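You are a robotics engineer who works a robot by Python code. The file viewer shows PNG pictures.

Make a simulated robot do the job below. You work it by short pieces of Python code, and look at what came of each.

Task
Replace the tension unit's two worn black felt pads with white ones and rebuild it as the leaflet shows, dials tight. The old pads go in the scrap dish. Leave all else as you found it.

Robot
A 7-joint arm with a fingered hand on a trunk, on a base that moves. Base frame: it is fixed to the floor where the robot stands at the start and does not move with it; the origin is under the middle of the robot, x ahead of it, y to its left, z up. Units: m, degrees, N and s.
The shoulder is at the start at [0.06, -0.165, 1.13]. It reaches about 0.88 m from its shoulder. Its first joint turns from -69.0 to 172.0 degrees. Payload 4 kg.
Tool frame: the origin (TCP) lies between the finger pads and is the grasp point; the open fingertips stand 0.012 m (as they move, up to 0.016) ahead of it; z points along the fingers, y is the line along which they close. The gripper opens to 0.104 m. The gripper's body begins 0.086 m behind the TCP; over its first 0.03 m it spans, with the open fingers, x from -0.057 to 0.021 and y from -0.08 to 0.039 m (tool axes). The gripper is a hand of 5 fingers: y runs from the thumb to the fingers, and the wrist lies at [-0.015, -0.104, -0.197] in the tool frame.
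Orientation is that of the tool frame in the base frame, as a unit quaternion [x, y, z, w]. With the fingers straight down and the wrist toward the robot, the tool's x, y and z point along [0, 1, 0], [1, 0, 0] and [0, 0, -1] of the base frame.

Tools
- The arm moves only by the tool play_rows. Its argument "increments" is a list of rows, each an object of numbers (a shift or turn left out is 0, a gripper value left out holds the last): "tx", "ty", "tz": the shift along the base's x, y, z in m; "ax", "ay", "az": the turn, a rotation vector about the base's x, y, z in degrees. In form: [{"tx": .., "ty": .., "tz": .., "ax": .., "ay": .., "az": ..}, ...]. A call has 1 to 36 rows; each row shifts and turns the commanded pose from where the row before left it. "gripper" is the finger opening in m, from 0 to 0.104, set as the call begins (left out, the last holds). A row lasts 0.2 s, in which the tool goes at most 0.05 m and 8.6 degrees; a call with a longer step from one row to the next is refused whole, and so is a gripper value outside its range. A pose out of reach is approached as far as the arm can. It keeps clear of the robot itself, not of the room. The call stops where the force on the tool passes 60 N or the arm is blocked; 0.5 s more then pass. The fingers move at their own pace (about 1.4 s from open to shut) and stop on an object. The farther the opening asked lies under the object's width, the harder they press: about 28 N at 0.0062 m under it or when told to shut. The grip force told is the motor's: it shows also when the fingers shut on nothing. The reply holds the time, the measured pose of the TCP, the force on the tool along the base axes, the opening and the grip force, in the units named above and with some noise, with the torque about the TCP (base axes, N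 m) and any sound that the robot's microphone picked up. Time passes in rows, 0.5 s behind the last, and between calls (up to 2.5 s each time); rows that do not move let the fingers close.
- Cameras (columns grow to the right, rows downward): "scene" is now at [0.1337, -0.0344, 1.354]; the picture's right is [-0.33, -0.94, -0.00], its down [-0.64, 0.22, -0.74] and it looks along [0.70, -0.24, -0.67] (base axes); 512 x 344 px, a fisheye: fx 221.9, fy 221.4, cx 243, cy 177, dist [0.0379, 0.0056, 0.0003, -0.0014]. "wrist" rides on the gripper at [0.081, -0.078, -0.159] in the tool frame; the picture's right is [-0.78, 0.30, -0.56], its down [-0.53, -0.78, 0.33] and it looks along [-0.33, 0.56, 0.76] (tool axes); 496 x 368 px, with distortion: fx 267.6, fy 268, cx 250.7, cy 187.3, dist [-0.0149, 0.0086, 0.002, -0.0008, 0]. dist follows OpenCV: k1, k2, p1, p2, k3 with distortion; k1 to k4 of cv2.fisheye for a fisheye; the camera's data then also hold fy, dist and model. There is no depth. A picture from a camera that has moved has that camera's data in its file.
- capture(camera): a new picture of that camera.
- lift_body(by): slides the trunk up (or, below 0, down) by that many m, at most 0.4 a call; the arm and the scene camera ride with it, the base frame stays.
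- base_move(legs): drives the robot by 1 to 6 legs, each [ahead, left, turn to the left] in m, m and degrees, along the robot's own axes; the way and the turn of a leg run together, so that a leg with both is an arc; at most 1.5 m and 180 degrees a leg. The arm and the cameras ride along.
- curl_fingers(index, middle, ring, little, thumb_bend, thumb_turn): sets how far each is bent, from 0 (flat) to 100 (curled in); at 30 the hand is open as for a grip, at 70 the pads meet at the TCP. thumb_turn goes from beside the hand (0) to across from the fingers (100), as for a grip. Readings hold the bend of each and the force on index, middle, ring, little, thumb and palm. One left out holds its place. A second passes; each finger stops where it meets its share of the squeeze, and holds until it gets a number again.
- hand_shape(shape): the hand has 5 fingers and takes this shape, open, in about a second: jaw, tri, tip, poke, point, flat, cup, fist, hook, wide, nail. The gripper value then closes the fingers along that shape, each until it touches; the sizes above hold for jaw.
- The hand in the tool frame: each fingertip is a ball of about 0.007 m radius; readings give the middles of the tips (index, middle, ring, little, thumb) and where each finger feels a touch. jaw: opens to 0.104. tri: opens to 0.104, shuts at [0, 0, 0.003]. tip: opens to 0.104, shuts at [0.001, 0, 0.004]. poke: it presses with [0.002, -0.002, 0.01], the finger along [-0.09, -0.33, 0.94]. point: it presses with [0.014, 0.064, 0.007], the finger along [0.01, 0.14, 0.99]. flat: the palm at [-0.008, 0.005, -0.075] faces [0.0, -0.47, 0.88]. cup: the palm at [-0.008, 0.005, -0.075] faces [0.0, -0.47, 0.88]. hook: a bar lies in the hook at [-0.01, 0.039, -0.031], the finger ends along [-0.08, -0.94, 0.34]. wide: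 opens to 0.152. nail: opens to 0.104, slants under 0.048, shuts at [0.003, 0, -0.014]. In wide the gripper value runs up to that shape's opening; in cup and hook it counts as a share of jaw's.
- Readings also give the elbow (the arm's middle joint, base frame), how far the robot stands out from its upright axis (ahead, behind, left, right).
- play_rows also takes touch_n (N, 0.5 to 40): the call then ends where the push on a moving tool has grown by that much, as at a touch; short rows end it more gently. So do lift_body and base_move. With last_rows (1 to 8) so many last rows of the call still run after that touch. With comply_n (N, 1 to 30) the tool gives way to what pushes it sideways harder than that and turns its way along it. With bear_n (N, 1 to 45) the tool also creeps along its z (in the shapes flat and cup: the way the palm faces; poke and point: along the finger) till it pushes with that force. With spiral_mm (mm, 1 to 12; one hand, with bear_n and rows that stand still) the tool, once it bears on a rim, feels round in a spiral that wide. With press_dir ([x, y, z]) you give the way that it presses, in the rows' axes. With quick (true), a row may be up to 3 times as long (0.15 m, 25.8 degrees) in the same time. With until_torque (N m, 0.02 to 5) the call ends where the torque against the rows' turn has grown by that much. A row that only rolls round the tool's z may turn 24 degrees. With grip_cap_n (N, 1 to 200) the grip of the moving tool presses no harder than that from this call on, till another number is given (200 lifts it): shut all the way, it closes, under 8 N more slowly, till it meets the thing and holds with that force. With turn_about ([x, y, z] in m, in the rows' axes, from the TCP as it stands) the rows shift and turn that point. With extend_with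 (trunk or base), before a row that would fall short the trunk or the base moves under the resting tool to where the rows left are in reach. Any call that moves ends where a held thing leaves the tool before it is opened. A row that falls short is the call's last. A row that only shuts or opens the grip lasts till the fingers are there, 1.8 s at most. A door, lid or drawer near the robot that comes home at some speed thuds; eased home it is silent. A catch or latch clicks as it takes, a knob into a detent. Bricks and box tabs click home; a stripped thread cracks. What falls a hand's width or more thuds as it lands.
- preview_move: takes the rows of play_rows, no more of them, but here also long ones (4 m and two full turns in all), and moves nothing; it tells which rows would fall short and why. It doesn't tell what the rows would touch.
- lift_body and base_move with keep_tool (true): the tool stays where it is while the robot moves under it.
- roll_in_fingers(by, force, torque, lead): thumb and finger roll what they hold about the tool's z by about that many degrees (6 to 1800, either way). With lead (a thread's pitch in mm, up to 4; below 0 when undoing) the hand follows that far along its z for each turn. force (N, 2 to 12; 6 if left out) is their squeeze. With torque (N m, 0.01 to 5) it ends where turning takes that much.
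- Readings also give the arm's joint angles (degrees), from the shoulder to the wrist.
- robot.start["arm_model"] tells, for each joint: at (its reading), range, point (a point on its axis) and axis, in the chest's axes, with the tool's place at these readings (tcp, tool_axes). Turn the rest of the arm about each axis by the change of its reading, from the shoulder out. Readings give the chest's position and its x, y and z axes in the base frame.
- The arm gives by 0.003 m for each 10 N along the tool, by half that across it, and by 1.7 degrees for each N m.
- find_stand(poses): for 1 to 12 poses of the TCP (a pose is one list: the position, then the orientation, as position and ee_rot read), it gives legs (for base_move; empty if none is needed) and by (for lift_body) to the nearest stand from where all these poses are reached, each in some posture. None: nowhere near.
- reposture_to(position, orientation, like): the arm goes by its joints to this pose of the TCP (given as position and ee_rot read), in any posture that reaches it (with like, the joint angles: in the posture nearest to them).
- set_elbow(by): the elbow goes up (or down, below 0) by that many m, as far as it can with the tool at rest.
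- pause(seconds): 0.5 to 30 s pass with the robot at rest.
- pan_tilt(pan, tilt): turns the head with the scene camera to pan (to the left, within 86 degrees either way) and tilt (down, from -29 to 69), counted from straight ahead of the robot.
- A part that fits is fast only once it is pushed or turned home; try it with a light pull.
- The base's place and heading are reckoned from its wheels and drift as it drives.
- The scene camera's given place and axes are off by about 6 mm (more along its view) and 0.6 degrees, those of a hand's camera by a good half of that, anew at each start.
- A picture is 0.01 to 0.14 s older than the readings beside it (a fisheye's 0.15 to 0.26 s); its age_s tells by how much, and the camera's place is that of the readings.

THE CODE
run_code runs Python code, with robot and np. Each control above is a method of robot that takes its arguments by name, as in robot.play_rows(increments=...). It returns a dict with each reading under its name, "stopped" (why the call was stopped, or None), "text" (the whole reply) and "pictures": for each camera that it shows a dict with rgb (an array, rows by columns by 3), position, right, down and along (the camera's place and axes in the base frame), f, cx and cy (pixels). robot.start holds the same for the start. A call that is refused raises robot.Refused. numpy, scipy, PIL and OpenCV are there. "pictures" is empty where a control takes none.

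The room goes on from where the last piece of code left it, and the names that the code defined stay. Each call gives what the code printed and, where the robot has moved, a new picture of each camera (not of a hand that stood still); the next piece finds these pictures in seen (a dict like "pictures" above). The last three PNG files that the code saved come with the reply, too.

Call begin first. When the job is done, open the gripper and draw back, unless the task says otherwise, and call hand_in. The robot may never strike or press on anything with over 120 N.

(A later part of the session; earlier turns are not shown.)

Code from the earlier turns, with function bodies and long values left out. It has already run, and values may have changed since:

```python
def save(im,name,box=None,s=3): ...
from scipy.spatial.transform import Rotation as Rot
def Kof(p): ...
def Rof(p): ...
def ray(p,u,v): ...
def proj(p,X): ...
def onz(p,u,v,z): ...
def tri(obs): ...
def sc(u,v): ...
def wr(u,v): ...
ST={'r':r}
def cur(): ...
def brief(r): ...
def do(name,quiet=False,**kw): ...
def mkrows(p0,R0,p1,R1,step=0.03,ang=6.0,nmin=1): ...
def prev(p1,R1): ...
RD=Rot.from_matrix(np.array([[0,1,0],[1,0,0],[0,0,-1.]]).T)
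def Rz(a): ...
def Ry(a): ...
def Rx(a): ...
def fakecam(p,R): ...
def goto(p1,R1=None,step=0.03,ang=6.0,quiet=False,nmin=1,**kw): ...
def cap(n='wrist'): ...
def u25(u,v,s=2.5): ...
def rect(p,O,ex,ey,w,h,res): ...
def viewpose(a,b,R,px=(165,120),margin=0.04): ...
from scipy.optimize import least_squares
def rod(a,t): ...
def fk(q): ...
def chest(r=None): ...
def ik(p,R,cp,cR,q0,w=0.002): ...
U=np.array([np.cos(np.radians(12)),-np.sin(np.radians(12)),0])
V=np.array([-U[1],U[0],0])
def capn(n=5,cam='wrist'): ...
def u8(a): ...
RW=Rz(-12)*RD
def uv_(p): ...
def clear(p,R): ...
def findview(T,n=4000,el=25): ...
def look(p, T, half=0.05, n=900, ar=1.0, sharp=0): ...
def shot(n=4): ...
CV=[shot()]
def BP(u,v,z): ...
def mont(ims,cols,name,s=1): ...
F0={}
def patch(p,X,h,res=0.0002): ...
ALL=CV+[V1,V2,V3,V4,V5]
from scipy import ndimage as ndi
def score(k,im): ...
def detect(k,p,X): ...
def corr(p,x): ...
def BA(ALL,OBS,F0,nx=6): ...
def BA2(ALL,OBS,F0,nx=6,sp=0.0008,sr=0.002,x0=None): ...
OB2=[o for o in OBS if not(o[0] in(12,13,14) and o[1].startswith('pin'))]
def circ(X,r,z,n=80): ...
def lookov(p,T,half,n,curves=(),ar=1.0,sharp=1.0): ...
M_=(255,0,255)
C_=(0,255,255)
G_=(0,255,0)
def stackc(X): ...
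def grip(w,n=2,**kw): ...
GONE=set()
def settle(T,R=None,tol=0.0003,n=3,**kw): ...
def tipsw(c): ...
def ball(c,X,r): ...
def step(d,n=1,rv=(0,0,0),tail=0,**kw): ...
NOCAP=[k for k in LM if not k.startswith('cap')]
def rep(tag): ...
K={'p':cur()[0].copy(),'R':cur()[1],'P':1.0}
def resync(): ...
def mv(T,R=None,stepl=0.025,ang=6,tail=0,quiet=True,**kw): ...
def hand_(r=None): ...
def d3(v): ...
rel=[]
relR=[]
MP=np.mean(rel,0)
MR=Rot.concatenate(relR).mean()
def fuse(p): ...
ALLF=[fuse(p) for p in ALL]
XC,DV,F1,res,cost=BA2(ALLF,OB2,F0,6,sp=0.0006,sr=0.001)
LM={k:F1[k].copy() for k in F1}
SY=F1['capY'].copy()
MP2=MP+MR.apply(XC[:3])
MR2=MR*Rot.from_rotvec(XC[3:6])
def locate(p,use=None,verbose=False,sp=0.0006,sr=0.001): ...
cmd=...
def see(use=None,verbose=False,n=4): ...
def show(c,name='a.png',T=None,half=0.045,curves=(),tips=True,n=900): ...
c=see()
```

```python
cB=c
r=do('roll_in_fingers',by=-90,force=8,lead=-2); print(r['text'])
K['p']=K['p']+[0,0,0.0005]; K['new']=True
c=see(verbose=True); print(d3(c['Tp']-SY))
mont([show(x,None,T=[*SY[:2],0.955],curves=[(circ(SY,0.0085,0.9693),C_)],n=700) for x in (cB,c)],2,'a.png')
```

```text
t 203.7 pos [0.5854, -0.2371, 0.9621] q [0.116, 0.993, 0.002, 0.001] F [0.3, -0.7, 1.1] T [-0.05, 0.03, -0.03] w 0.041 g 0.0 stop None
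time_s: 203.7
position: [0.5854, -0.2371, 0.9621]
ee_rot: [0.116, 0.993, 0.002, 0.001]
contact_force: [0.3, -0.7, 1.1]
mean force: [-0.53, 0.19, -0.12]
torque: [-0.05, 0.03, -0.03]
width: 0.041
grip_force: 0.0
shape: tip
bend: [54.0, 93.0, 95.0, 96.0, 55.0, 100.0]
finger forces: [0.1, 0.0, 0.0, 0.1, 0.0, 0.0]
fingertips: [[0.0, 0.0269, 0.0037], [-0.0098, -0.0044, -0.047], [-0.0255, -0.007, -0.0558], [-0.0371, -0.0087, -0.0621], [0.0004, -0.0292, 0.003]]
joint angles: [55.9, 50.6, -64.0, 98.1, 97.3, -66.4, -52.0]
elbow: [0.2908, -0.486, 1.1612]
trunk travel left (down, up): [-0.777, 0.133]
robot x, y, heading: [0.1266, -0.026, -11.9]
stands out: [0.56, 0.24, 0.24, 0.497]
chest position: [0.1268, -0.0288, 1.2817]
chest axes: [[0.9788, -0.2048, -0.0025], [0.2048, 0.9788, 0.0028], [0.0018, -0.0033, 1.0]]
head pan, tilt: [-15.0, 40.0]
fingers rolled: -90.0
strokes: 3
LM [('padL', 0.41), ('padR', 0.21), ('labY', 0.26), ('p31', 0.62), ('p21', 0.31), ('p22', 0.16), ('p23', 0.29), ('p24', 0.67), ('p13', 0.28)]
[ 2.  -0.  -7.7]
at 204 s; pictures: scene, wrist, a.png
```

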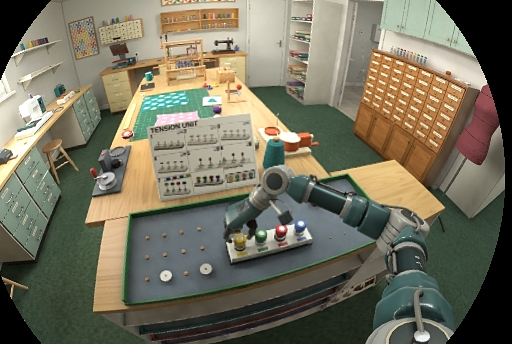

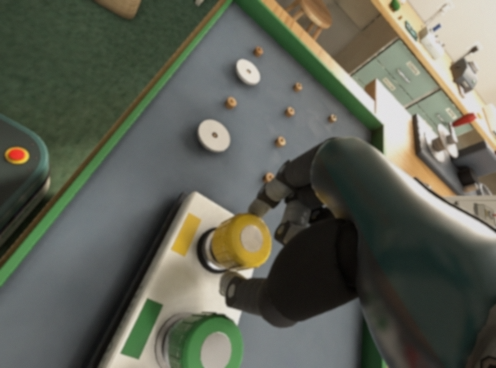

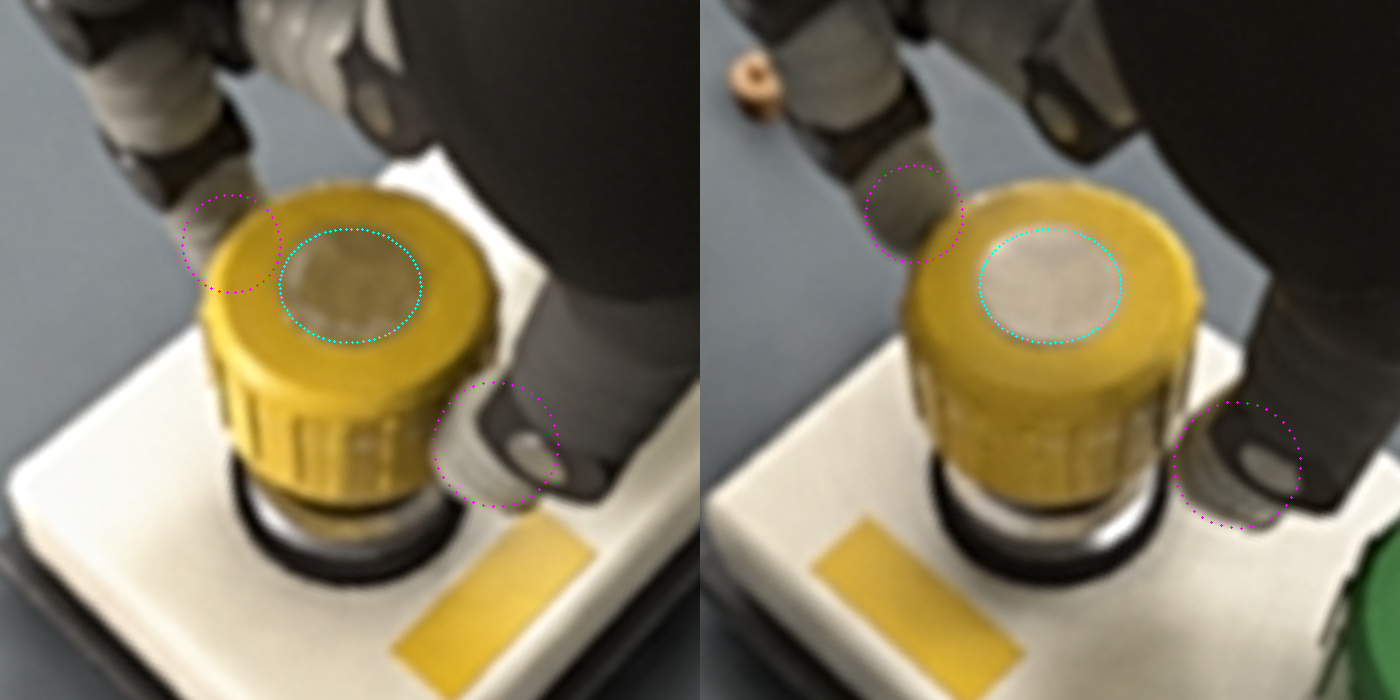

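```python
resync(); K['new']=True; see()
def RY(a): return Rz(a)*RD
def yaw(): return (K['R']*RD.inv()).as_euler('ZYX',degrees=True)[0]
def mf(): 
    r=do('pause',quiet=True,seconds=0.6); return np.array(r['mean force'])
zY=0.962
mv([*SY[:2],zY],RY(-55),ang=8); c=see(verbose=True); print(d3(c['Tp']-SY),ST['r']['joint angles'])
mv([*SY[:2],zY])
grip(0.028,6,grip_cap_n=8); hand_()
for a in (-30,-5,20,45):
    zY+=0.002*25/360
    r=mv([*SY[:2],zY],RY(a),ang=6.5); print(a,r['contact_force'],r['torque'],r['finger forces'],r['width'],mf())
c=see(verbose=True); print(d3(c['Tp']-SY)); hand_()
show(c,T=[*SY[:2],0.955],curves=[(circ(SY,0.0085,0.9693),C_)]);
```

```text
LM [('p24', 0.01)]
[ 1.1  0.2 -7.5] [47.0, 33.4, -62.5, 116.2, 20.4, -115.6, 99.2]
w 0.0308 g 7.8 ff [6.1, 0.1, 0.1, 0.0, 7.8, 0.0] tips [[0.4, 23.2, 4.6], [-0.7, -22.8, 3.8]] F [-2.1, 0.4, -0.3] T [0.03, 0.02, 0.01]
    mean force [-1.22, 0.62, 0.03]
    touch [[0.0014, 0.0184, 0.004], None, None, None, [0.0005, -0.0182, 0.0031]]
    joints allow a turn about the tool's z of [0.0, -270.0]
-30 [-0.5, 3.1, 0.2] [0.0, 0.05, -0.08] [6.1, 0.1, 0.0, 0.0, 7.8, 0.1] 0.0288 [-0.15  2.39 -0.17]
-5 [-0.6, 2.7, -0.3] [-0.02, -0.05, -0.01] [6.5, 0.1, 0.1, 0.0, 7.8, 0.1] 0.0309 [-0.74  2.94  0.03]
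20 [-1.2, 2.0, 0.2] [0.0, -0.03, -0.07] [7.3, 0.0, 0.0, 0.0, 7.1, 0.1] 0.0308 [-0.88  2.48  0.03]
45 [-3.7, 2.7, -0.5] [0.01, -0.02, -0.09] [6.9, 0.0, 0.0, 0.0, 7.9, 0.0] 0.0308 [-2.76  1.66  0.15]
LM [('padL', 0.36), ('padR', 0.33), ('labY', 0.18), ('p31', 0.98), ('p32', 0.12), ('p33', 0.2), ('p34', 0.14), ('p21', 0.43), ('p22', 0.23), ('p23', 0.18), ('p24', 0.07), ('p13', 0.19)]
[-1.3 -0.2 -7.4]
w 0.0308 g 7.3 ff [6.9, 0.0, 0.0, 0.0, 7.9, 0.0] tips [[-0.4, 22.4, 3.6], [-0.1, -22.2, 3.0]] F [-2.9, 1.3, -0.3] T [0.0, 0.0, -0.09]
    mean force [-2.96, 2.38, -0.15]
    touch [[-0.001, 0.0185, 0.0028], None, None, None, [-0.0005, -0.0173, 0.0024]]
at 219 s; pictures: scene, wrist, a.png
```

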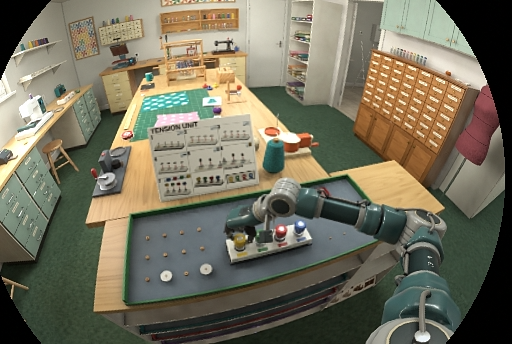

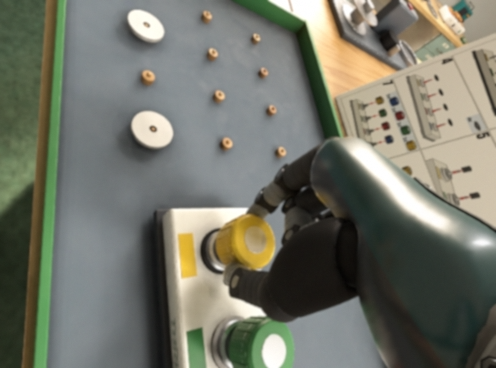

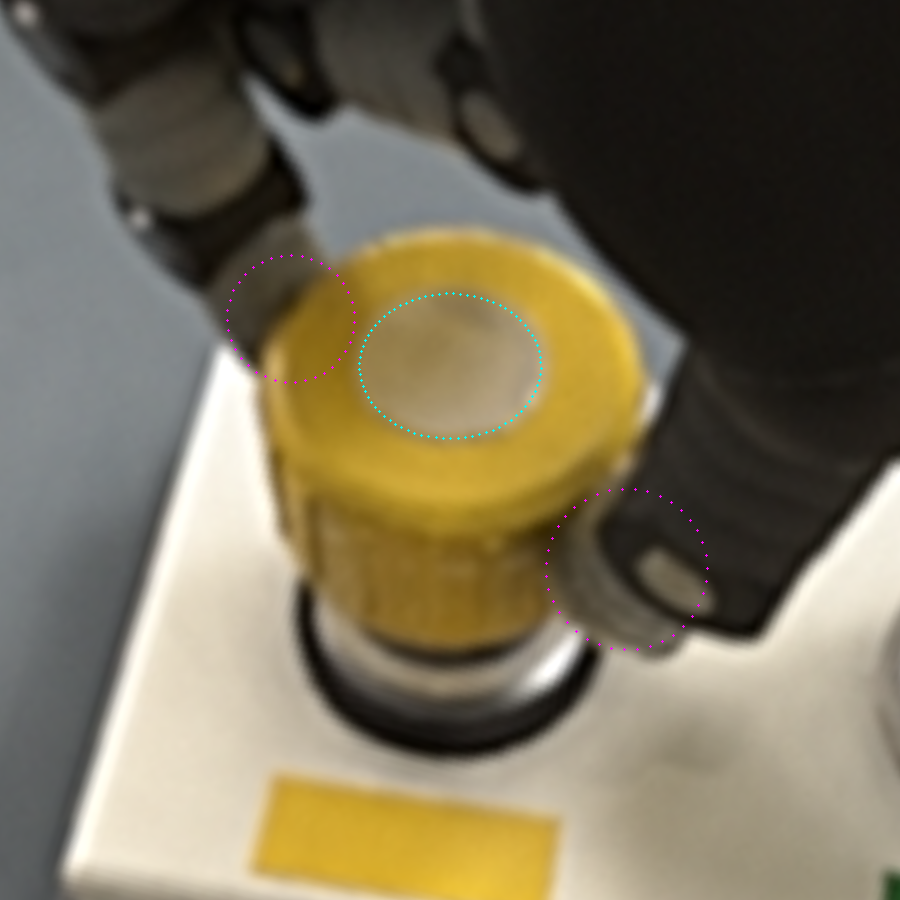

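```python
grip(0.046,3)
mv([*SY[:2],zY],RY(-45),ang=8); c=see(); print(d3(c['Tp']-SY),ST['r']['joint angles'])
grip(0.028,6,grip_cap_n=8); hand_()
ims=[]
for a in (-45,-39,-33,-27,-21,-15):
    r=mv([*SY[:2],zY],RY(a),ang=6.5); c=see(); print(a,r['torque'],r['finger forces'],ST['r']['mean force'],ST['r']['touch'])
    ims.append(look(c,c['Tp'],0.025,450,1,1.5))
mont(ims,3,'a.png')
```

```text
[-0.3  0.1 -7.2] [48.6, 37.6, -65.1, 119.0, 22.6, -108.3, 93.7]
w 0.0308 g 7.9 ff [6.7, 0.0, 0.0, 0.1, 6.7, 0.1] tips [[0.1, 21.9, 3.7], [0.4, -23.6, 4.2]] F [0.3, 0.6, -0.5] T [-0.01, -0.01, -0.02]
    mean force [-0.07, 0.02, 0.09]
    touch [[0.0009, 0.0166, 0.0043], None, None, None, [-0.0013, -0.018, 0.0019]]
    joints allow a turn about the tool's z of [70.0, -260.0]
-45 [-0.01, -0.01, -0.01] [6.7, 0.0, 0.0, 0.0, 6.7, 0.0] [0.01, -0.09, 0.13] [[0.0012, 0.0179, 0.0034], None, None, None, [-0.0009, -0.0176, 0.0025]]
-39 [-0.05, -0.03, -0.06] [6.8, 0.0, 0.0, 0.0, 7.2, 0.0] [-1.06, -0.69, 0.13] [[0.0007, 0.0181, 0.0037], None, None, None, [-0.0005, -0.0176, 0.002]]
-33 [-0.01, -0.01, -0.03] [6.7, 0.0, 0.0, 0.1, 7.1, 0.0] [-0.76, -0.78, -0.23] [[0.0012, 0.017, 0.0039], None, None, None, [-0.0011, -0.0183, 0.0019]]
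-27 [0.03, -0.03, -0.08] [6.2, 0.1, 0.1, 0.0, 7.1, 0.1] [-1.61, -1.68, -0.08] [[0.0014, 0.0164, 0.0038], None, None, None, [-0.0024, -0.018, 0.0019]]
-21 [0.01, -0.01, -0.04] [6.4, 0.0, 0.1, 0.0, 7.4, 0.0] [-1.32, -1.18, -0.13] [[0.0011, 0.0171, 0.0042], None, None, None, [-0.0004, -0.0191, 0.0015]]
-15 [-0.02, 0.0, 0.0] [7.0, 0.0, 0.1, 0.0, 6.6, 0.0] [0.03, -1.26, 0.09] [[0.0011, 0.0177, 0.0042], None, None, None, [-0.0001, -0.0176, 0.0016]]
at 233 s; pictures: scene, wrist, a.png
```

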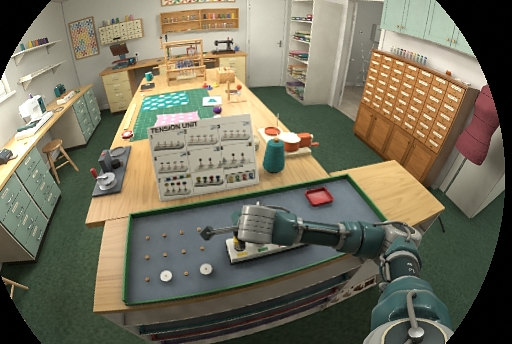

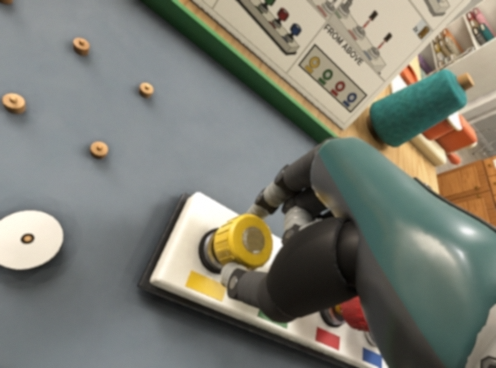

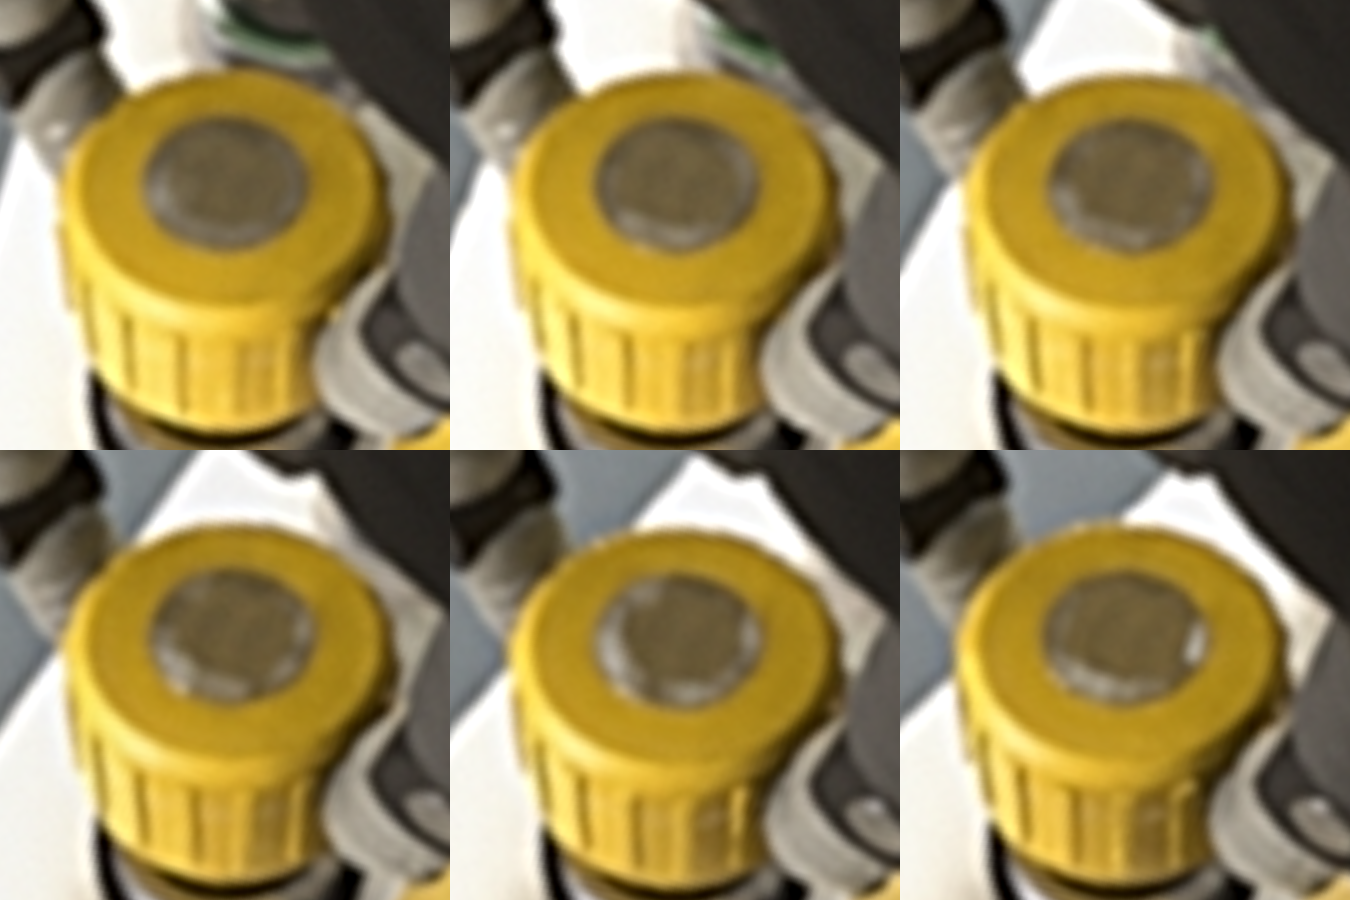

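```python
def sample(c,P,ch):
    uv=proj(c,P.reshape(-1,3)); return ndi.map_coordinates(ch,[uv[:,1],uv[:,0]],order=3,prefilter=True,mode='nearest').reshape(P.shape[:-1])
def ringfit(c,X,r,ch=None,sign=0,span=0.003,angs=None,dr=0.0008,fitr=False):
    # horizontal circle near X; angs are measured from the direction toward the camera
    ch=np.asarray(c['rgb'],float).mean(-1) if ch is None else ch
    co=ndi.spline_filter(ch)
    w=c['position']-X; a0=np.arctan2(w[1],w[0])
    t=a0+np.radians(np.arange(0,360,6.) if angs is None else np.array(angs,float)); E=np.c_[np.cos(t),np.sin(t),0*t]
    def sm(P):
        uv=proj(c,P); return ndi.map_coordinates(co,[uv[:,1],uv[:,0]],order=3,prefilter=False,mode='nearest')
    def sc_(x):
        C=X+[x[0],x[1],0]; rr=r+(x[2] if fitr else 0); g=sm(C+E*(rr+dr))-sm(C+E*(rr-dr))
        g=np.abs(g) if sign==0 else sign*g
        return -np.mean(np.sign(g)*np.sqrt(np.abs(g)+4)-2*np.sign(g))
    gs=np.arange(-span,span+1e-9,0.0005); best=min(((sc_([a,b,0]),a,b) for a in gs for b in gs))
    from scipy.optimize import minimize
    x0=np.array([best[1],best[2]]+([0] if fitr else []))*1000
    s=minimize(lambda x:sc_(x/1000),x0,method='Nelder-Mead',options=dict(xatol=0.01,fatol=1e-4,initial_simplex=np.r_[[x0],x0+0.3*np.eye(len(x0))]))
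    x=s.x/1000
    return X+[x[0],x[1],0],r+(x[2] if fitr else 0),-s.fun
def onaxis(c,X,S):
    # height at which the ray through X meets the upright axis at S, and the sideways miss
    o=c['position'];d=X-o; t=((S[:2]-o[:2])@d[:2])/(d[:2]@d[:2]); P=o+d*t; n=np.array([-d[1],d[0]]);n/=np.linalg.norm(n)
    return P[2],(P[:2]-S[:2])@n
def capz(c,S,z0,chan=0):
    X,r_,s=ringfit(c,np.array([*S[:2],z0]),0.0087,np.asarray(c['rgb'],float)[...,chan],span=0.004); z,m=onaxis(c,X,S); return round(z,4),round(m*1000,2),round(s,1)
print('start',capz(cB,SY,0.9693),'now',capz(c,SY,0.9693))
def pulltest(S,z,d=0.002):
    f0=mf(); mv([*S[:2],z+d]); f1=mf(); return f0,f1
tot=220
mv([*SY[:2],zY],RY(48),ang=7); tot+=63
for i in range(3):
    f0,f1=pulltest(SY,zY); print('tot',tot,'F',f0,f1,ST['r']['torque'])
    if f1[2]-f0[2]>-0.8: print('free?'); break
    mv([*SY[:2],zY]); grip(0.046,3)
    mv([*SY[:2],zY],RY(-12),ang=8); c=see(); cz=capz(c,SY,zY+0.008); print(cz,d3(c['Tp']-SY))
    mv([*SY[:2],zY],RY(-45),ang=8); grip(0.028,6,grip_cap_n=8)
    zY+=0.0004; r=mv([*SY[:2],zY],RY(48),ang=7); tot+=93; print(r['torque'],r['finger forces'])
c=see(); show(c,T=[*SY[:2],0.955],curves=[(circ(SY,0.0085,0.9693),C_)]);
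```

```text
start (np.float64(0.9691), np.float64(-0.31), np.float64(3.1)) now (np.float64(0.9694), np.float64(-0.05), np.float64(3.5))
tot 283 F [ 2.68 -1.72  0.16] [ 2.87 -0.6  -3.04] [-0.06, -0.03, -0.02]
(np.float64(0.9695), np.float64(-0.29), np.float64(3.0)) [-0.6  0.  -7.2]
[0.0, -0.04, -0.03] [7.4, 0.0, 0.0, 0.0, 7.3, 0.0]
tot 376 F [-1.93  1.79 -0.01] [-2.18  2.51 -1.88] [0.03, 0.0, -0.04]
(np.float64(0.9697), np.float64(-0.36), np.float64(2.9)) [ 0.3  0.8 -7.4]
[0.01, -0.01, -0.02] [6.2, 0.1, 0.0, 0.0, 7.4, 0.0]
tot 469 F [-1.47  0.22 -0.22] [-1.96  0.81 -2.35] [0.03, -0.01, -0.01]
(np.float64(0.9698), np.float64(-0.05), np.float64(3.2)) [ 0.6  0.4 -6.8]
[0.03, 0.0, -0.02] [4.8, 0.1, 0.1, 0.0, 4.7, 0.1]
at 278 s; pictures: scene, wrist, a.png
```

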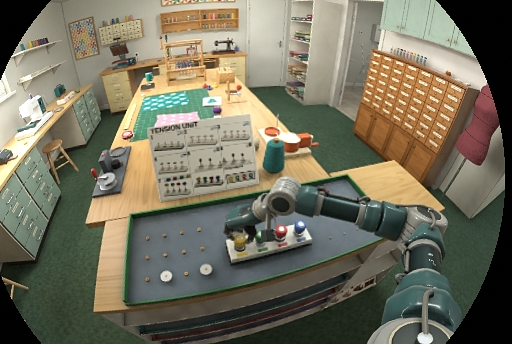

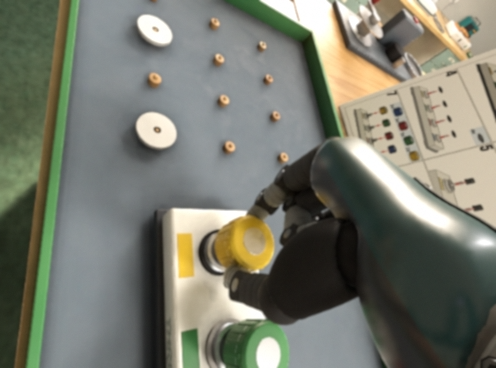

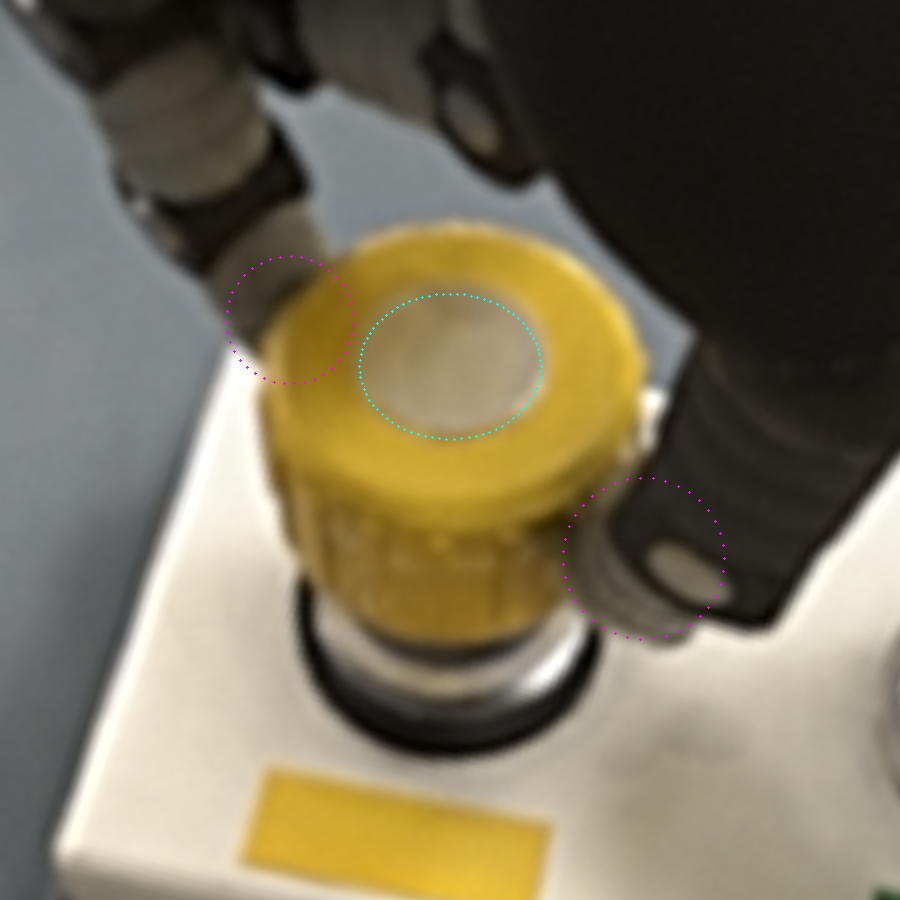

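```python
def unscrew(S,z,tot,n,lo=-45,hi=48):
    for i in range(n):
        f0,f1=pulltest(S,z); print('tot',tot,'z',round(z,4),'F',f0,f1)
        if f1[2]-f0[2]>-0.8 and f1[2]>-1.0: print('free?'); return z+0.002,tot,True
        mv([*S[:2],z]); grip(0.046,3)
        mv([*S[:2],z],RY(-12),ang=8); c=see(); cz=capz(c,S,z+0.008); print('   cap',cz[0],cz[1],cz[2],d3(c['Tp']-S))
        mv([*S[:2],z],RY(lo),ang=8); grip(0.028,6,grip_cap_n=8)
        z+=0.00025; r=mv([*S[:2],z],RY(hi),ang=7); tot+=hi-lo; print('   ',r['torque'],r['finger forces'])
        if r['stopped']: break
    return z,tot,False
zY,tot,free=unscrew(SY,zY-0.0005,562,6)
c=see(); show(c,T=[*SY[:2],0.955],curves=[(circ(SY,0.0085,0.9693),C_)]);
```

```text
tot 562 z 0.9633 F [-1.4   1.54 -0.96] [-0.79  2.7  -2.89]
   cap 0.9705 -0.35 3.0 [-0.2 -0.7 -6.7]
    [0.03, -0.02, -0.01] [7.9, 0.1, 0.1, 0.1, 6.2, 0.0]
tot 655 z 0.9635 F [ 0.49  2.41 -0.26] [-1.14  2.16 -1.6 ]
   cap 0.9704 -0.32 2.8 [-0.1  0.5 -7.4]
    [0.0, 0.03, -0.04] [7.4, 0.0, 0.1, 0.0, 5.8, 0.1]
tot 748 z 0.9638 F [ 0.16  2.26 -0.09] [-0.53  2.42 -2.6 ]
   cap 0.9702 -0.19 2.8 [-0.1  0.7 -6.5]
    [0.0, -0.03, -0.04] [7.0, 0.0, 0.0, 0.0, 6.8, 0.0]
tot 841 z 0.964 F [-0.16  0.67  0.1 ] [ 1.15  0.64 -2.51]
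   cap 0.9708 -0.23 3.2 [ 0.   0.6 -6. ]
    [0.01, -0.01, 0.0] [8.1, 0.1, 0.1, 0.0, 6.8, 0.1]
tot 934 z 0.9643 F [-0.2   0.06  0.83] [ 1.31  1.14 -2.68]
   cap 0.9711 -0.27 2.8 [-0.   0.7 -6.1]
    [0.04, -0.04, -0.03] [8.4, 0.0, 0.0, 0.1, 7.2, 0.1]
tot 1027 z 0.9645 F [-0.42  2.61  0.06] [-1.44  1.8  -2.25]
   cap 0.9715 -0.02 2.9 [-0.1  0.5 -5. ]
    [0.02, 0.0, -0.04] [6.4, 0.0, 0.0, 0.0, 7.6, 0.0]
at 362 s; pictures: scene, wrist, a.png
```

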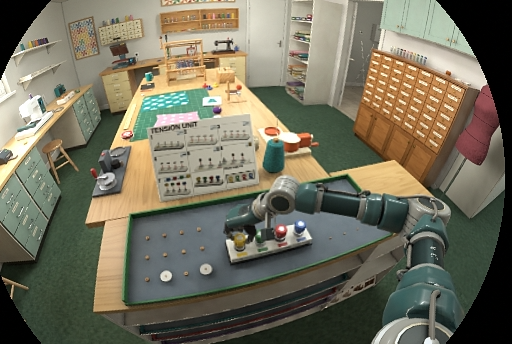

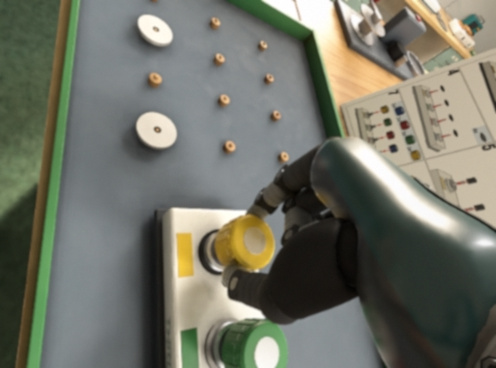

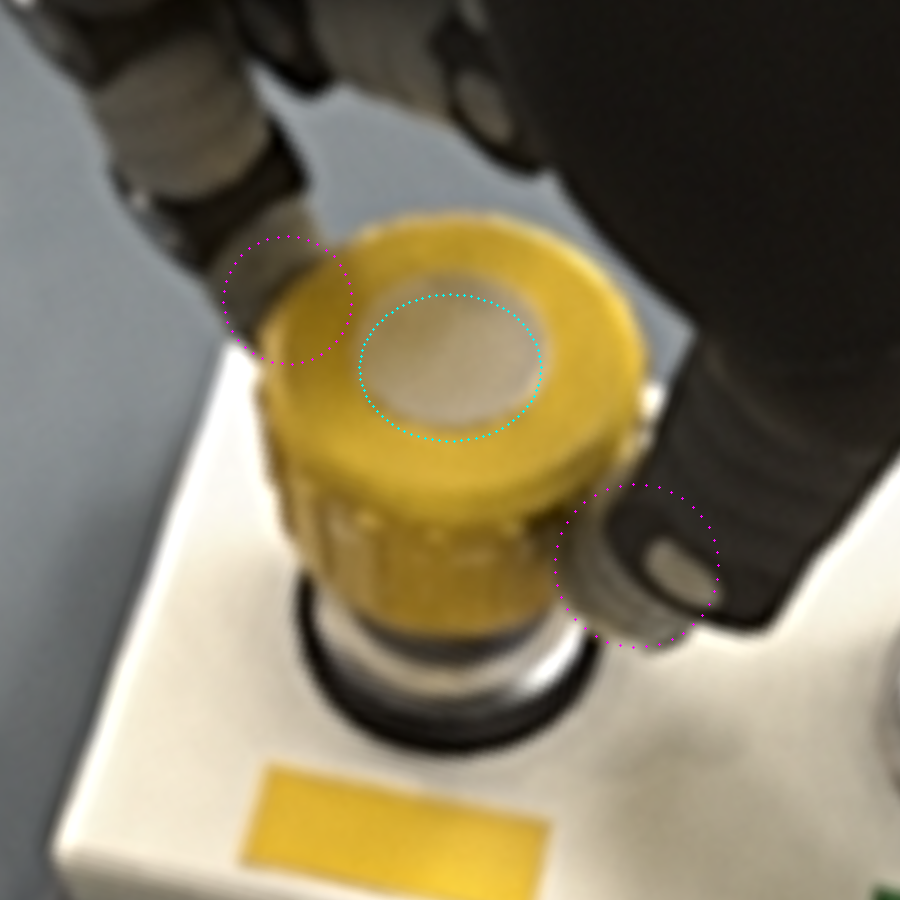

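```python
zY,tot,free=unscrew(SY,zY-0.0003,tot,8)
c=see(); show(c,T=[*SY[:2],0.955],curves=[(circ(SY,0.0085,0.9693),C_)]);
```

```text
tot 1120 z 0.9645 F [ 0.93 -2.1   1.39] [ 2.27  0.02 -2.46]
   cap 0.9716 -0.57 2.6 [-0.4  0.4 -5.8]
    [0.04, -0.03, -0.05] [6.9, 0.0, 0.0, 0.0, 6.6, 0.0]
tot 1213 z 0.9647 F [ 1.26 -0.52  0.  ] [ 2.5   0.12 -2.09]
   cap 0.9718 0.08 2.7 [-0.5  0.6 -5. ]
    [0.0, 0.01, -0.05] [7.5, 0.1, 0.1, 0.1, 7.1, 0.1]
tot 1306 z 0.965 F [-1.31  1.48  0.07] [-0.37  2.36 -2.28]
   cap 0.9724 -0.29 3.0 [ 0.5  0.4 -5.2]
    [-0.03, 0.0, -0.02] [7.7, 0.0, 0.0, 0.0, 7.6, 0.1]
tot 1399 z 0.9652 F [-1.    1.72  0.4 ] [-0.29  2.68 -2.23]
   cap 0.9724 -0.26 3.2 [-0.1  0.3 -5. ]
    [0.02, -0.06, -0.02] [6.2, 0.0, 0.0, 0.0, 6.6, 0.0]
tot 1492 z 0.9655 F [-1.36  0.87 -0.85] [-1.02  1.31 -3.15]
   cap 0.9728 -0.39 3.0 [ 0.2  0.6 -3.6]
    [-0.03, -0.03, 0.01] [7.8, 0.0, 0.1, 0.0, 7.9, 0.0]
tot 1585 z 0.9657 F [-0.19  0.16  0.08] [ 0.31  0.87 -0.37]
free?
at 431 s; pictures: scene, wrist, a.png
```

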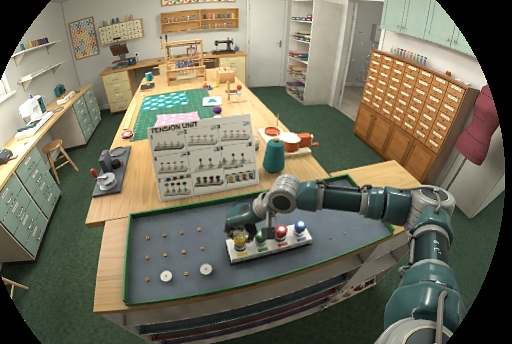

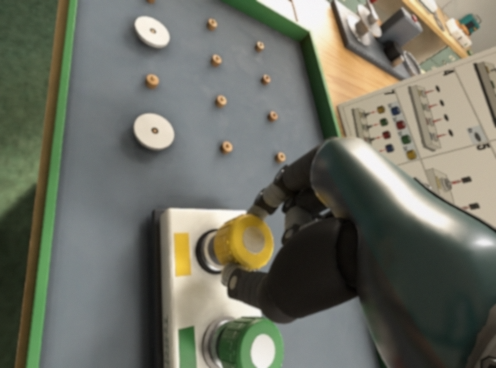

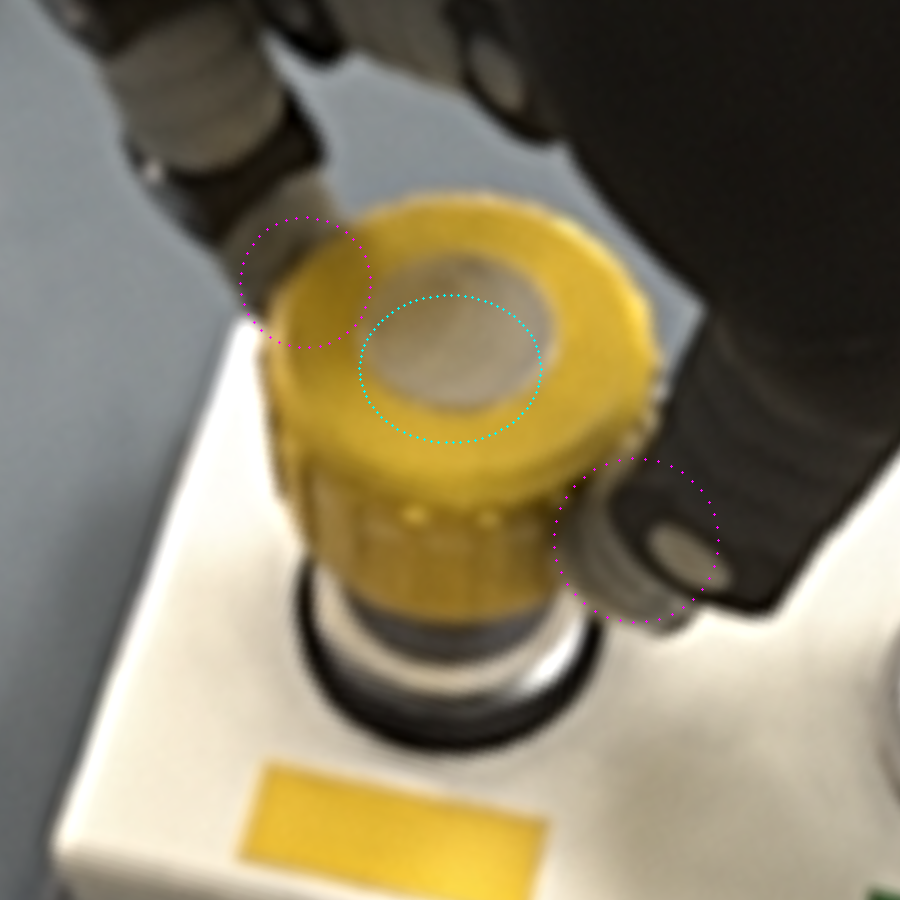

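```python
for z in (0.971,0.975,0.982,0.995):
    mv([*SY[:2],z],stepl=0.002); print(z,mf(),ST['r']['finger forces'])
mv([*SY[:2],1.0],RW); c=see(); hand_(); print(ST['r']['joint angles'])
show(c,T=[*SY[:2],0.97],half=0.055);
```

```text
0.971 [ 0.01  0.29 -0.14] [7.9, 0.0, 0.1, 0.0, 7.9, 0.0]
0.975 [ 0.34  0.26 -0.32] [7.9, 0.0, 0.0, 0.0, 7.9, 0.1]
0.982 [-0.3  -0.16 -0.15] [7.9, 0.0, 0.1, 0.1, 8.0, 0.1]
0.995 [-0.08 -0.15  0.11] [7.2, 0.1, 0.0, 0.1, 7.3, 0.0]
w 0.0309 g 7.4 ff [7.8, 0.0, 0.0, 0.0, 7.9, 0.0] tips [[-0.1, 21.0, 3.9], [0.4, -23.2, 2.7]] F [0.7, 0.5, -0.8] T [-0.04, -0.01, -0.02]
    mean force [-0.08, 0.22, -0.22]
    touch [[0.0008, 0.0172, 0.0044], None, None, None, [0.0003, -0.0179, 0.0014]]
[72.5, 52.7, -86.5, 125.3, 39.3, -77.9, 77.6]
at 442 s; pictures: scene, wrist, a.png
```

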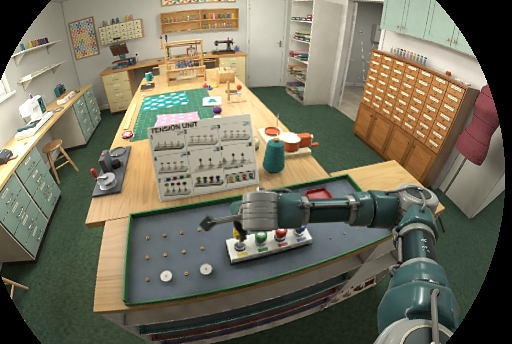

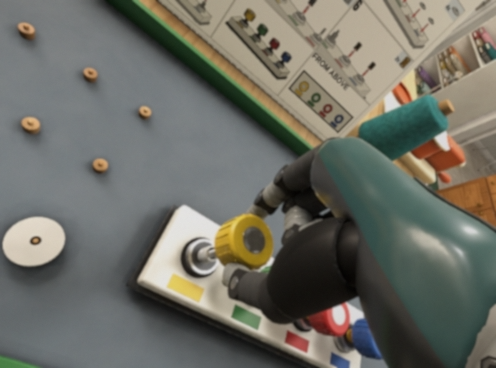

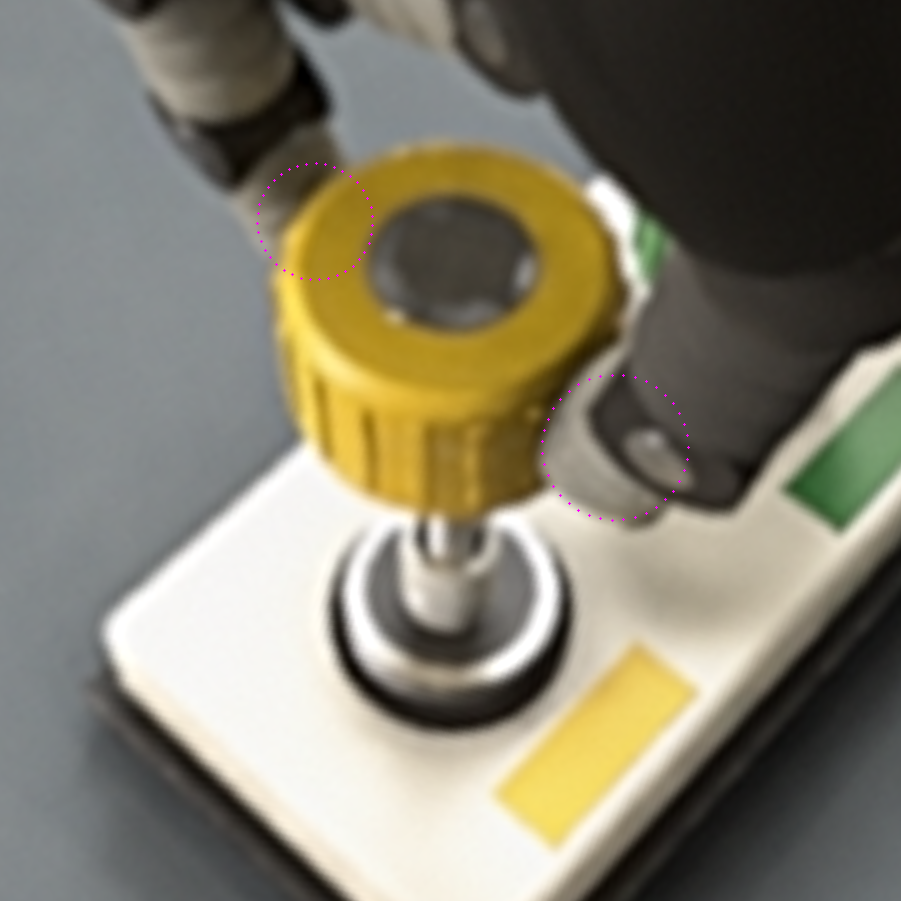

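```python
DY=BP(0.76,-0.11,0)
mv([*DY[:2],1.0]); mv([*DY[:2],0.915],stepl=0.02); c=see(verbose=True)
r=mv([*DY[:2],0.900],stepl=0.001,touch_n=2.0); print(r['position'],mf()); hand_()
c=see(); print(d3(c['Tp'])); show(c);
```

```text
LM [('p34', 0.02)]
STOP: stopped in row 15: the force on the tool changed by as much as was asked; the commanded pose now lies on the row's line, as far along as the tool got
  off by [ 0.8 -0.7  0.2]
[0.7213, -0.2663, 0.9002] [-0.28  0.16  0.09]
w 0.0285 g 4.1 ff [6.0, 0.1, 0.1, 0.0, 6.2, 0.2] tips [[-0.1, 21.0, 3.9], [1.4, -23.6, 2.7]] F [0.6, -0.1, -0.4] T [0.01, 0.01, -0.01]
    mean force [-0.28, 0.16, 0.09]
    touch [[-0.0003, 0.0163, 0.0041], None, None, None, [-0.0004, -0.0176, 0.002]]
[ 761.2 -109.6  900.6]
at 450 s; pictures: scene, wrist, a.png
```

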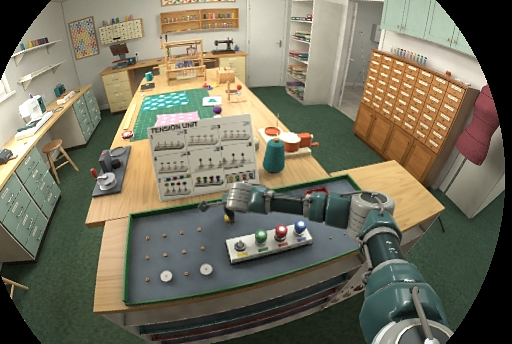

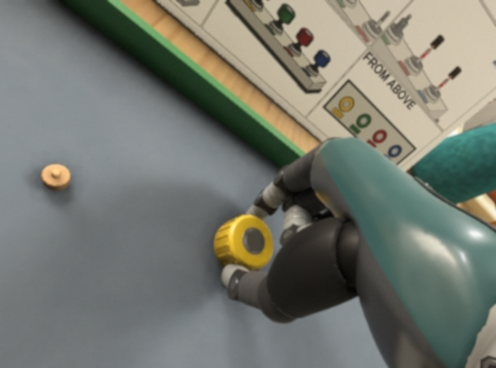

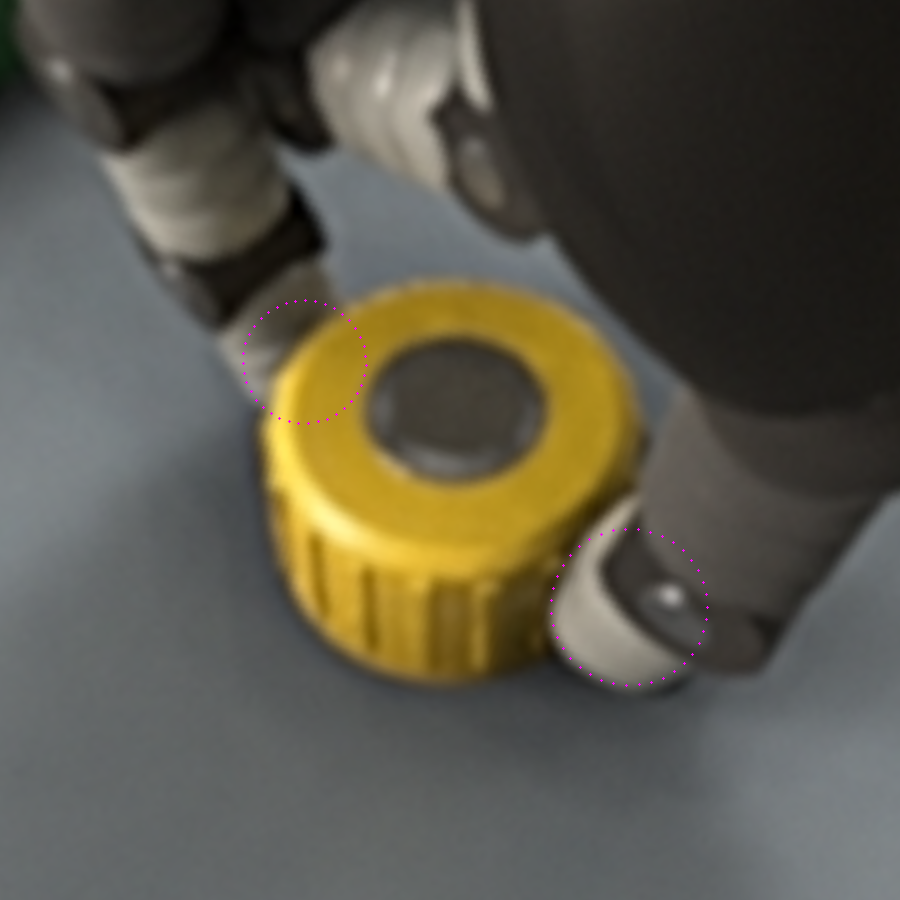

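```python
mv(K['p']-[0,0,0.001]); f=mf(); print(f,ST['r']['position'])
if f[2]<0.6:
    mv(K['p']-[0,0,0.001]); f=mf(); print(f,ST['r']['position'])
if f[2]>0.6:
    mv(K['p']+[0,0,0.0007]); PY=K['p'].copy()
    grip(0.056,5); c=see(); im1=show(c,None,n=700)
    mv(K['p']+[0,0,0.04],stepl=0.01); c2=see(); mont([im1,show(c2,None,T=[*DY[:2],0.9],n=700)],2,'a.png')
```

```text
[ 0.02 -0.04  0.86] [0.7213, -0.2666, 0.8999]
at 457 s; pictures: scene, wrist, a.png
```

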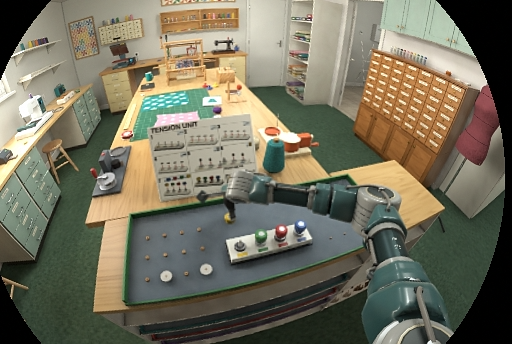

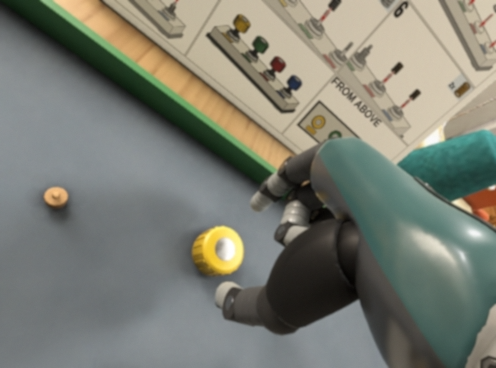

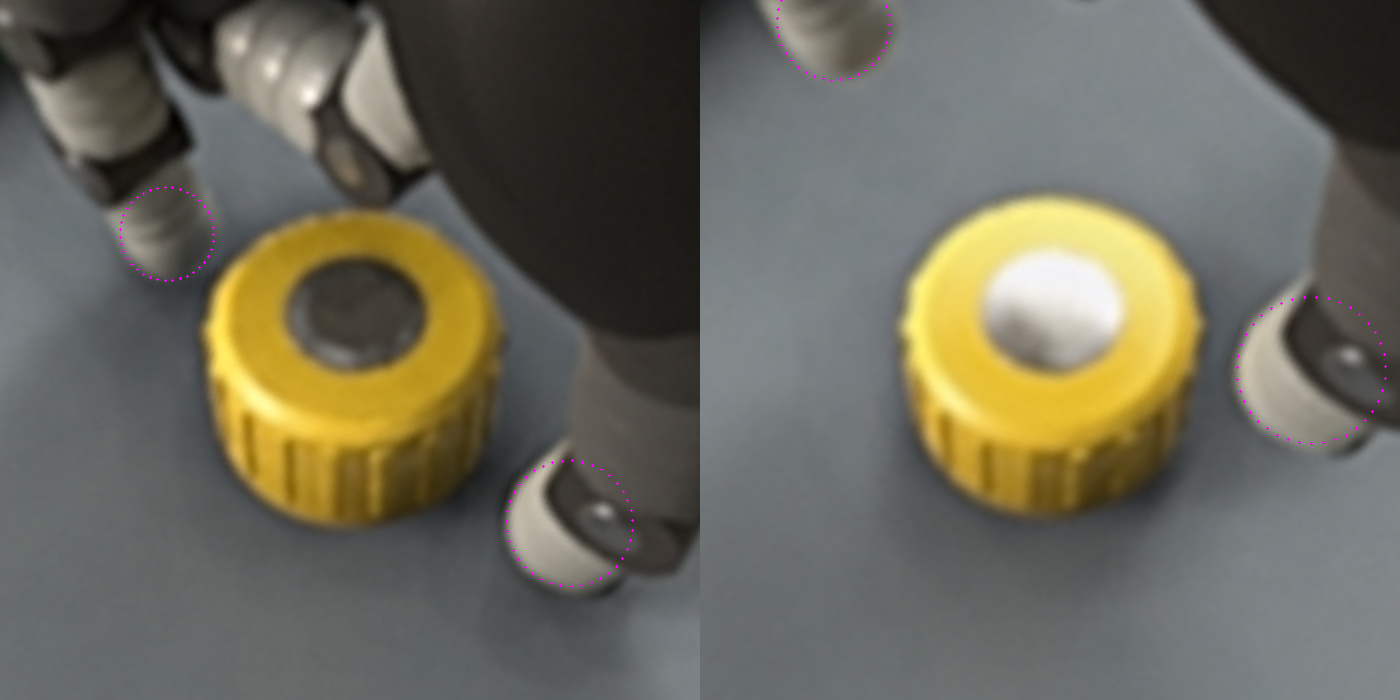

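```python
mv([*DY[:2],1.0])
VS=[]
for (du,dv,z,R) in [(0,0,0.985,RW),(0.0,-0.0,0.985,RY(40)),(-0.03,-0.03,1.005,Rz(-12)*Ry(-25)*RD)]:
    mv(np.array([*SY[:2],z])+U*du+V*dv,R); VS.append(see(verbose=True,n=6))
cv=[(circ(SY,0.018,0.9244),M_),(circ(SY,0.015,0.9315),C_),(circ(SY,0.0062,0.947,30),G_),(circ(SY,0.0025,0.956,16),(255,0,0))]
mont([lookov(c,[*SY[:2],0.94],0.024,600,cv,1.2) for c in VS],3,'a.png')
mont([lookov(c,[*SY[:2],0.94],0.024,600,(),1.2) for c in VS],3,'b.png')
```

```text
LM [('padR', 0.16), ('labY', 0.19), ('labR', 0.1), ('p32', 0.08), ('p33', 0.05), ('p34', 0.06), ('p23', 0.02), ('p24', 0.15)]
LM [('padL', 0.51), ('padR', 0.24), ('labY', 0.49), ('p31', 0.66), ('p32', 0.13), ('p33', 0.17), ('p34', 0.14), ('p21', 0.34), ('p22', 0.22), ('p23', 0.14), ('p24', 0.04), ('p13', 0.35)]
LM [('labY', 0.13), ('labR', 0.09), ('p33', 0.03), ('p34', 0.02), ('p24', 0.05)]
at 466 s; pictures: scene, wrist, a.png, b.png
```

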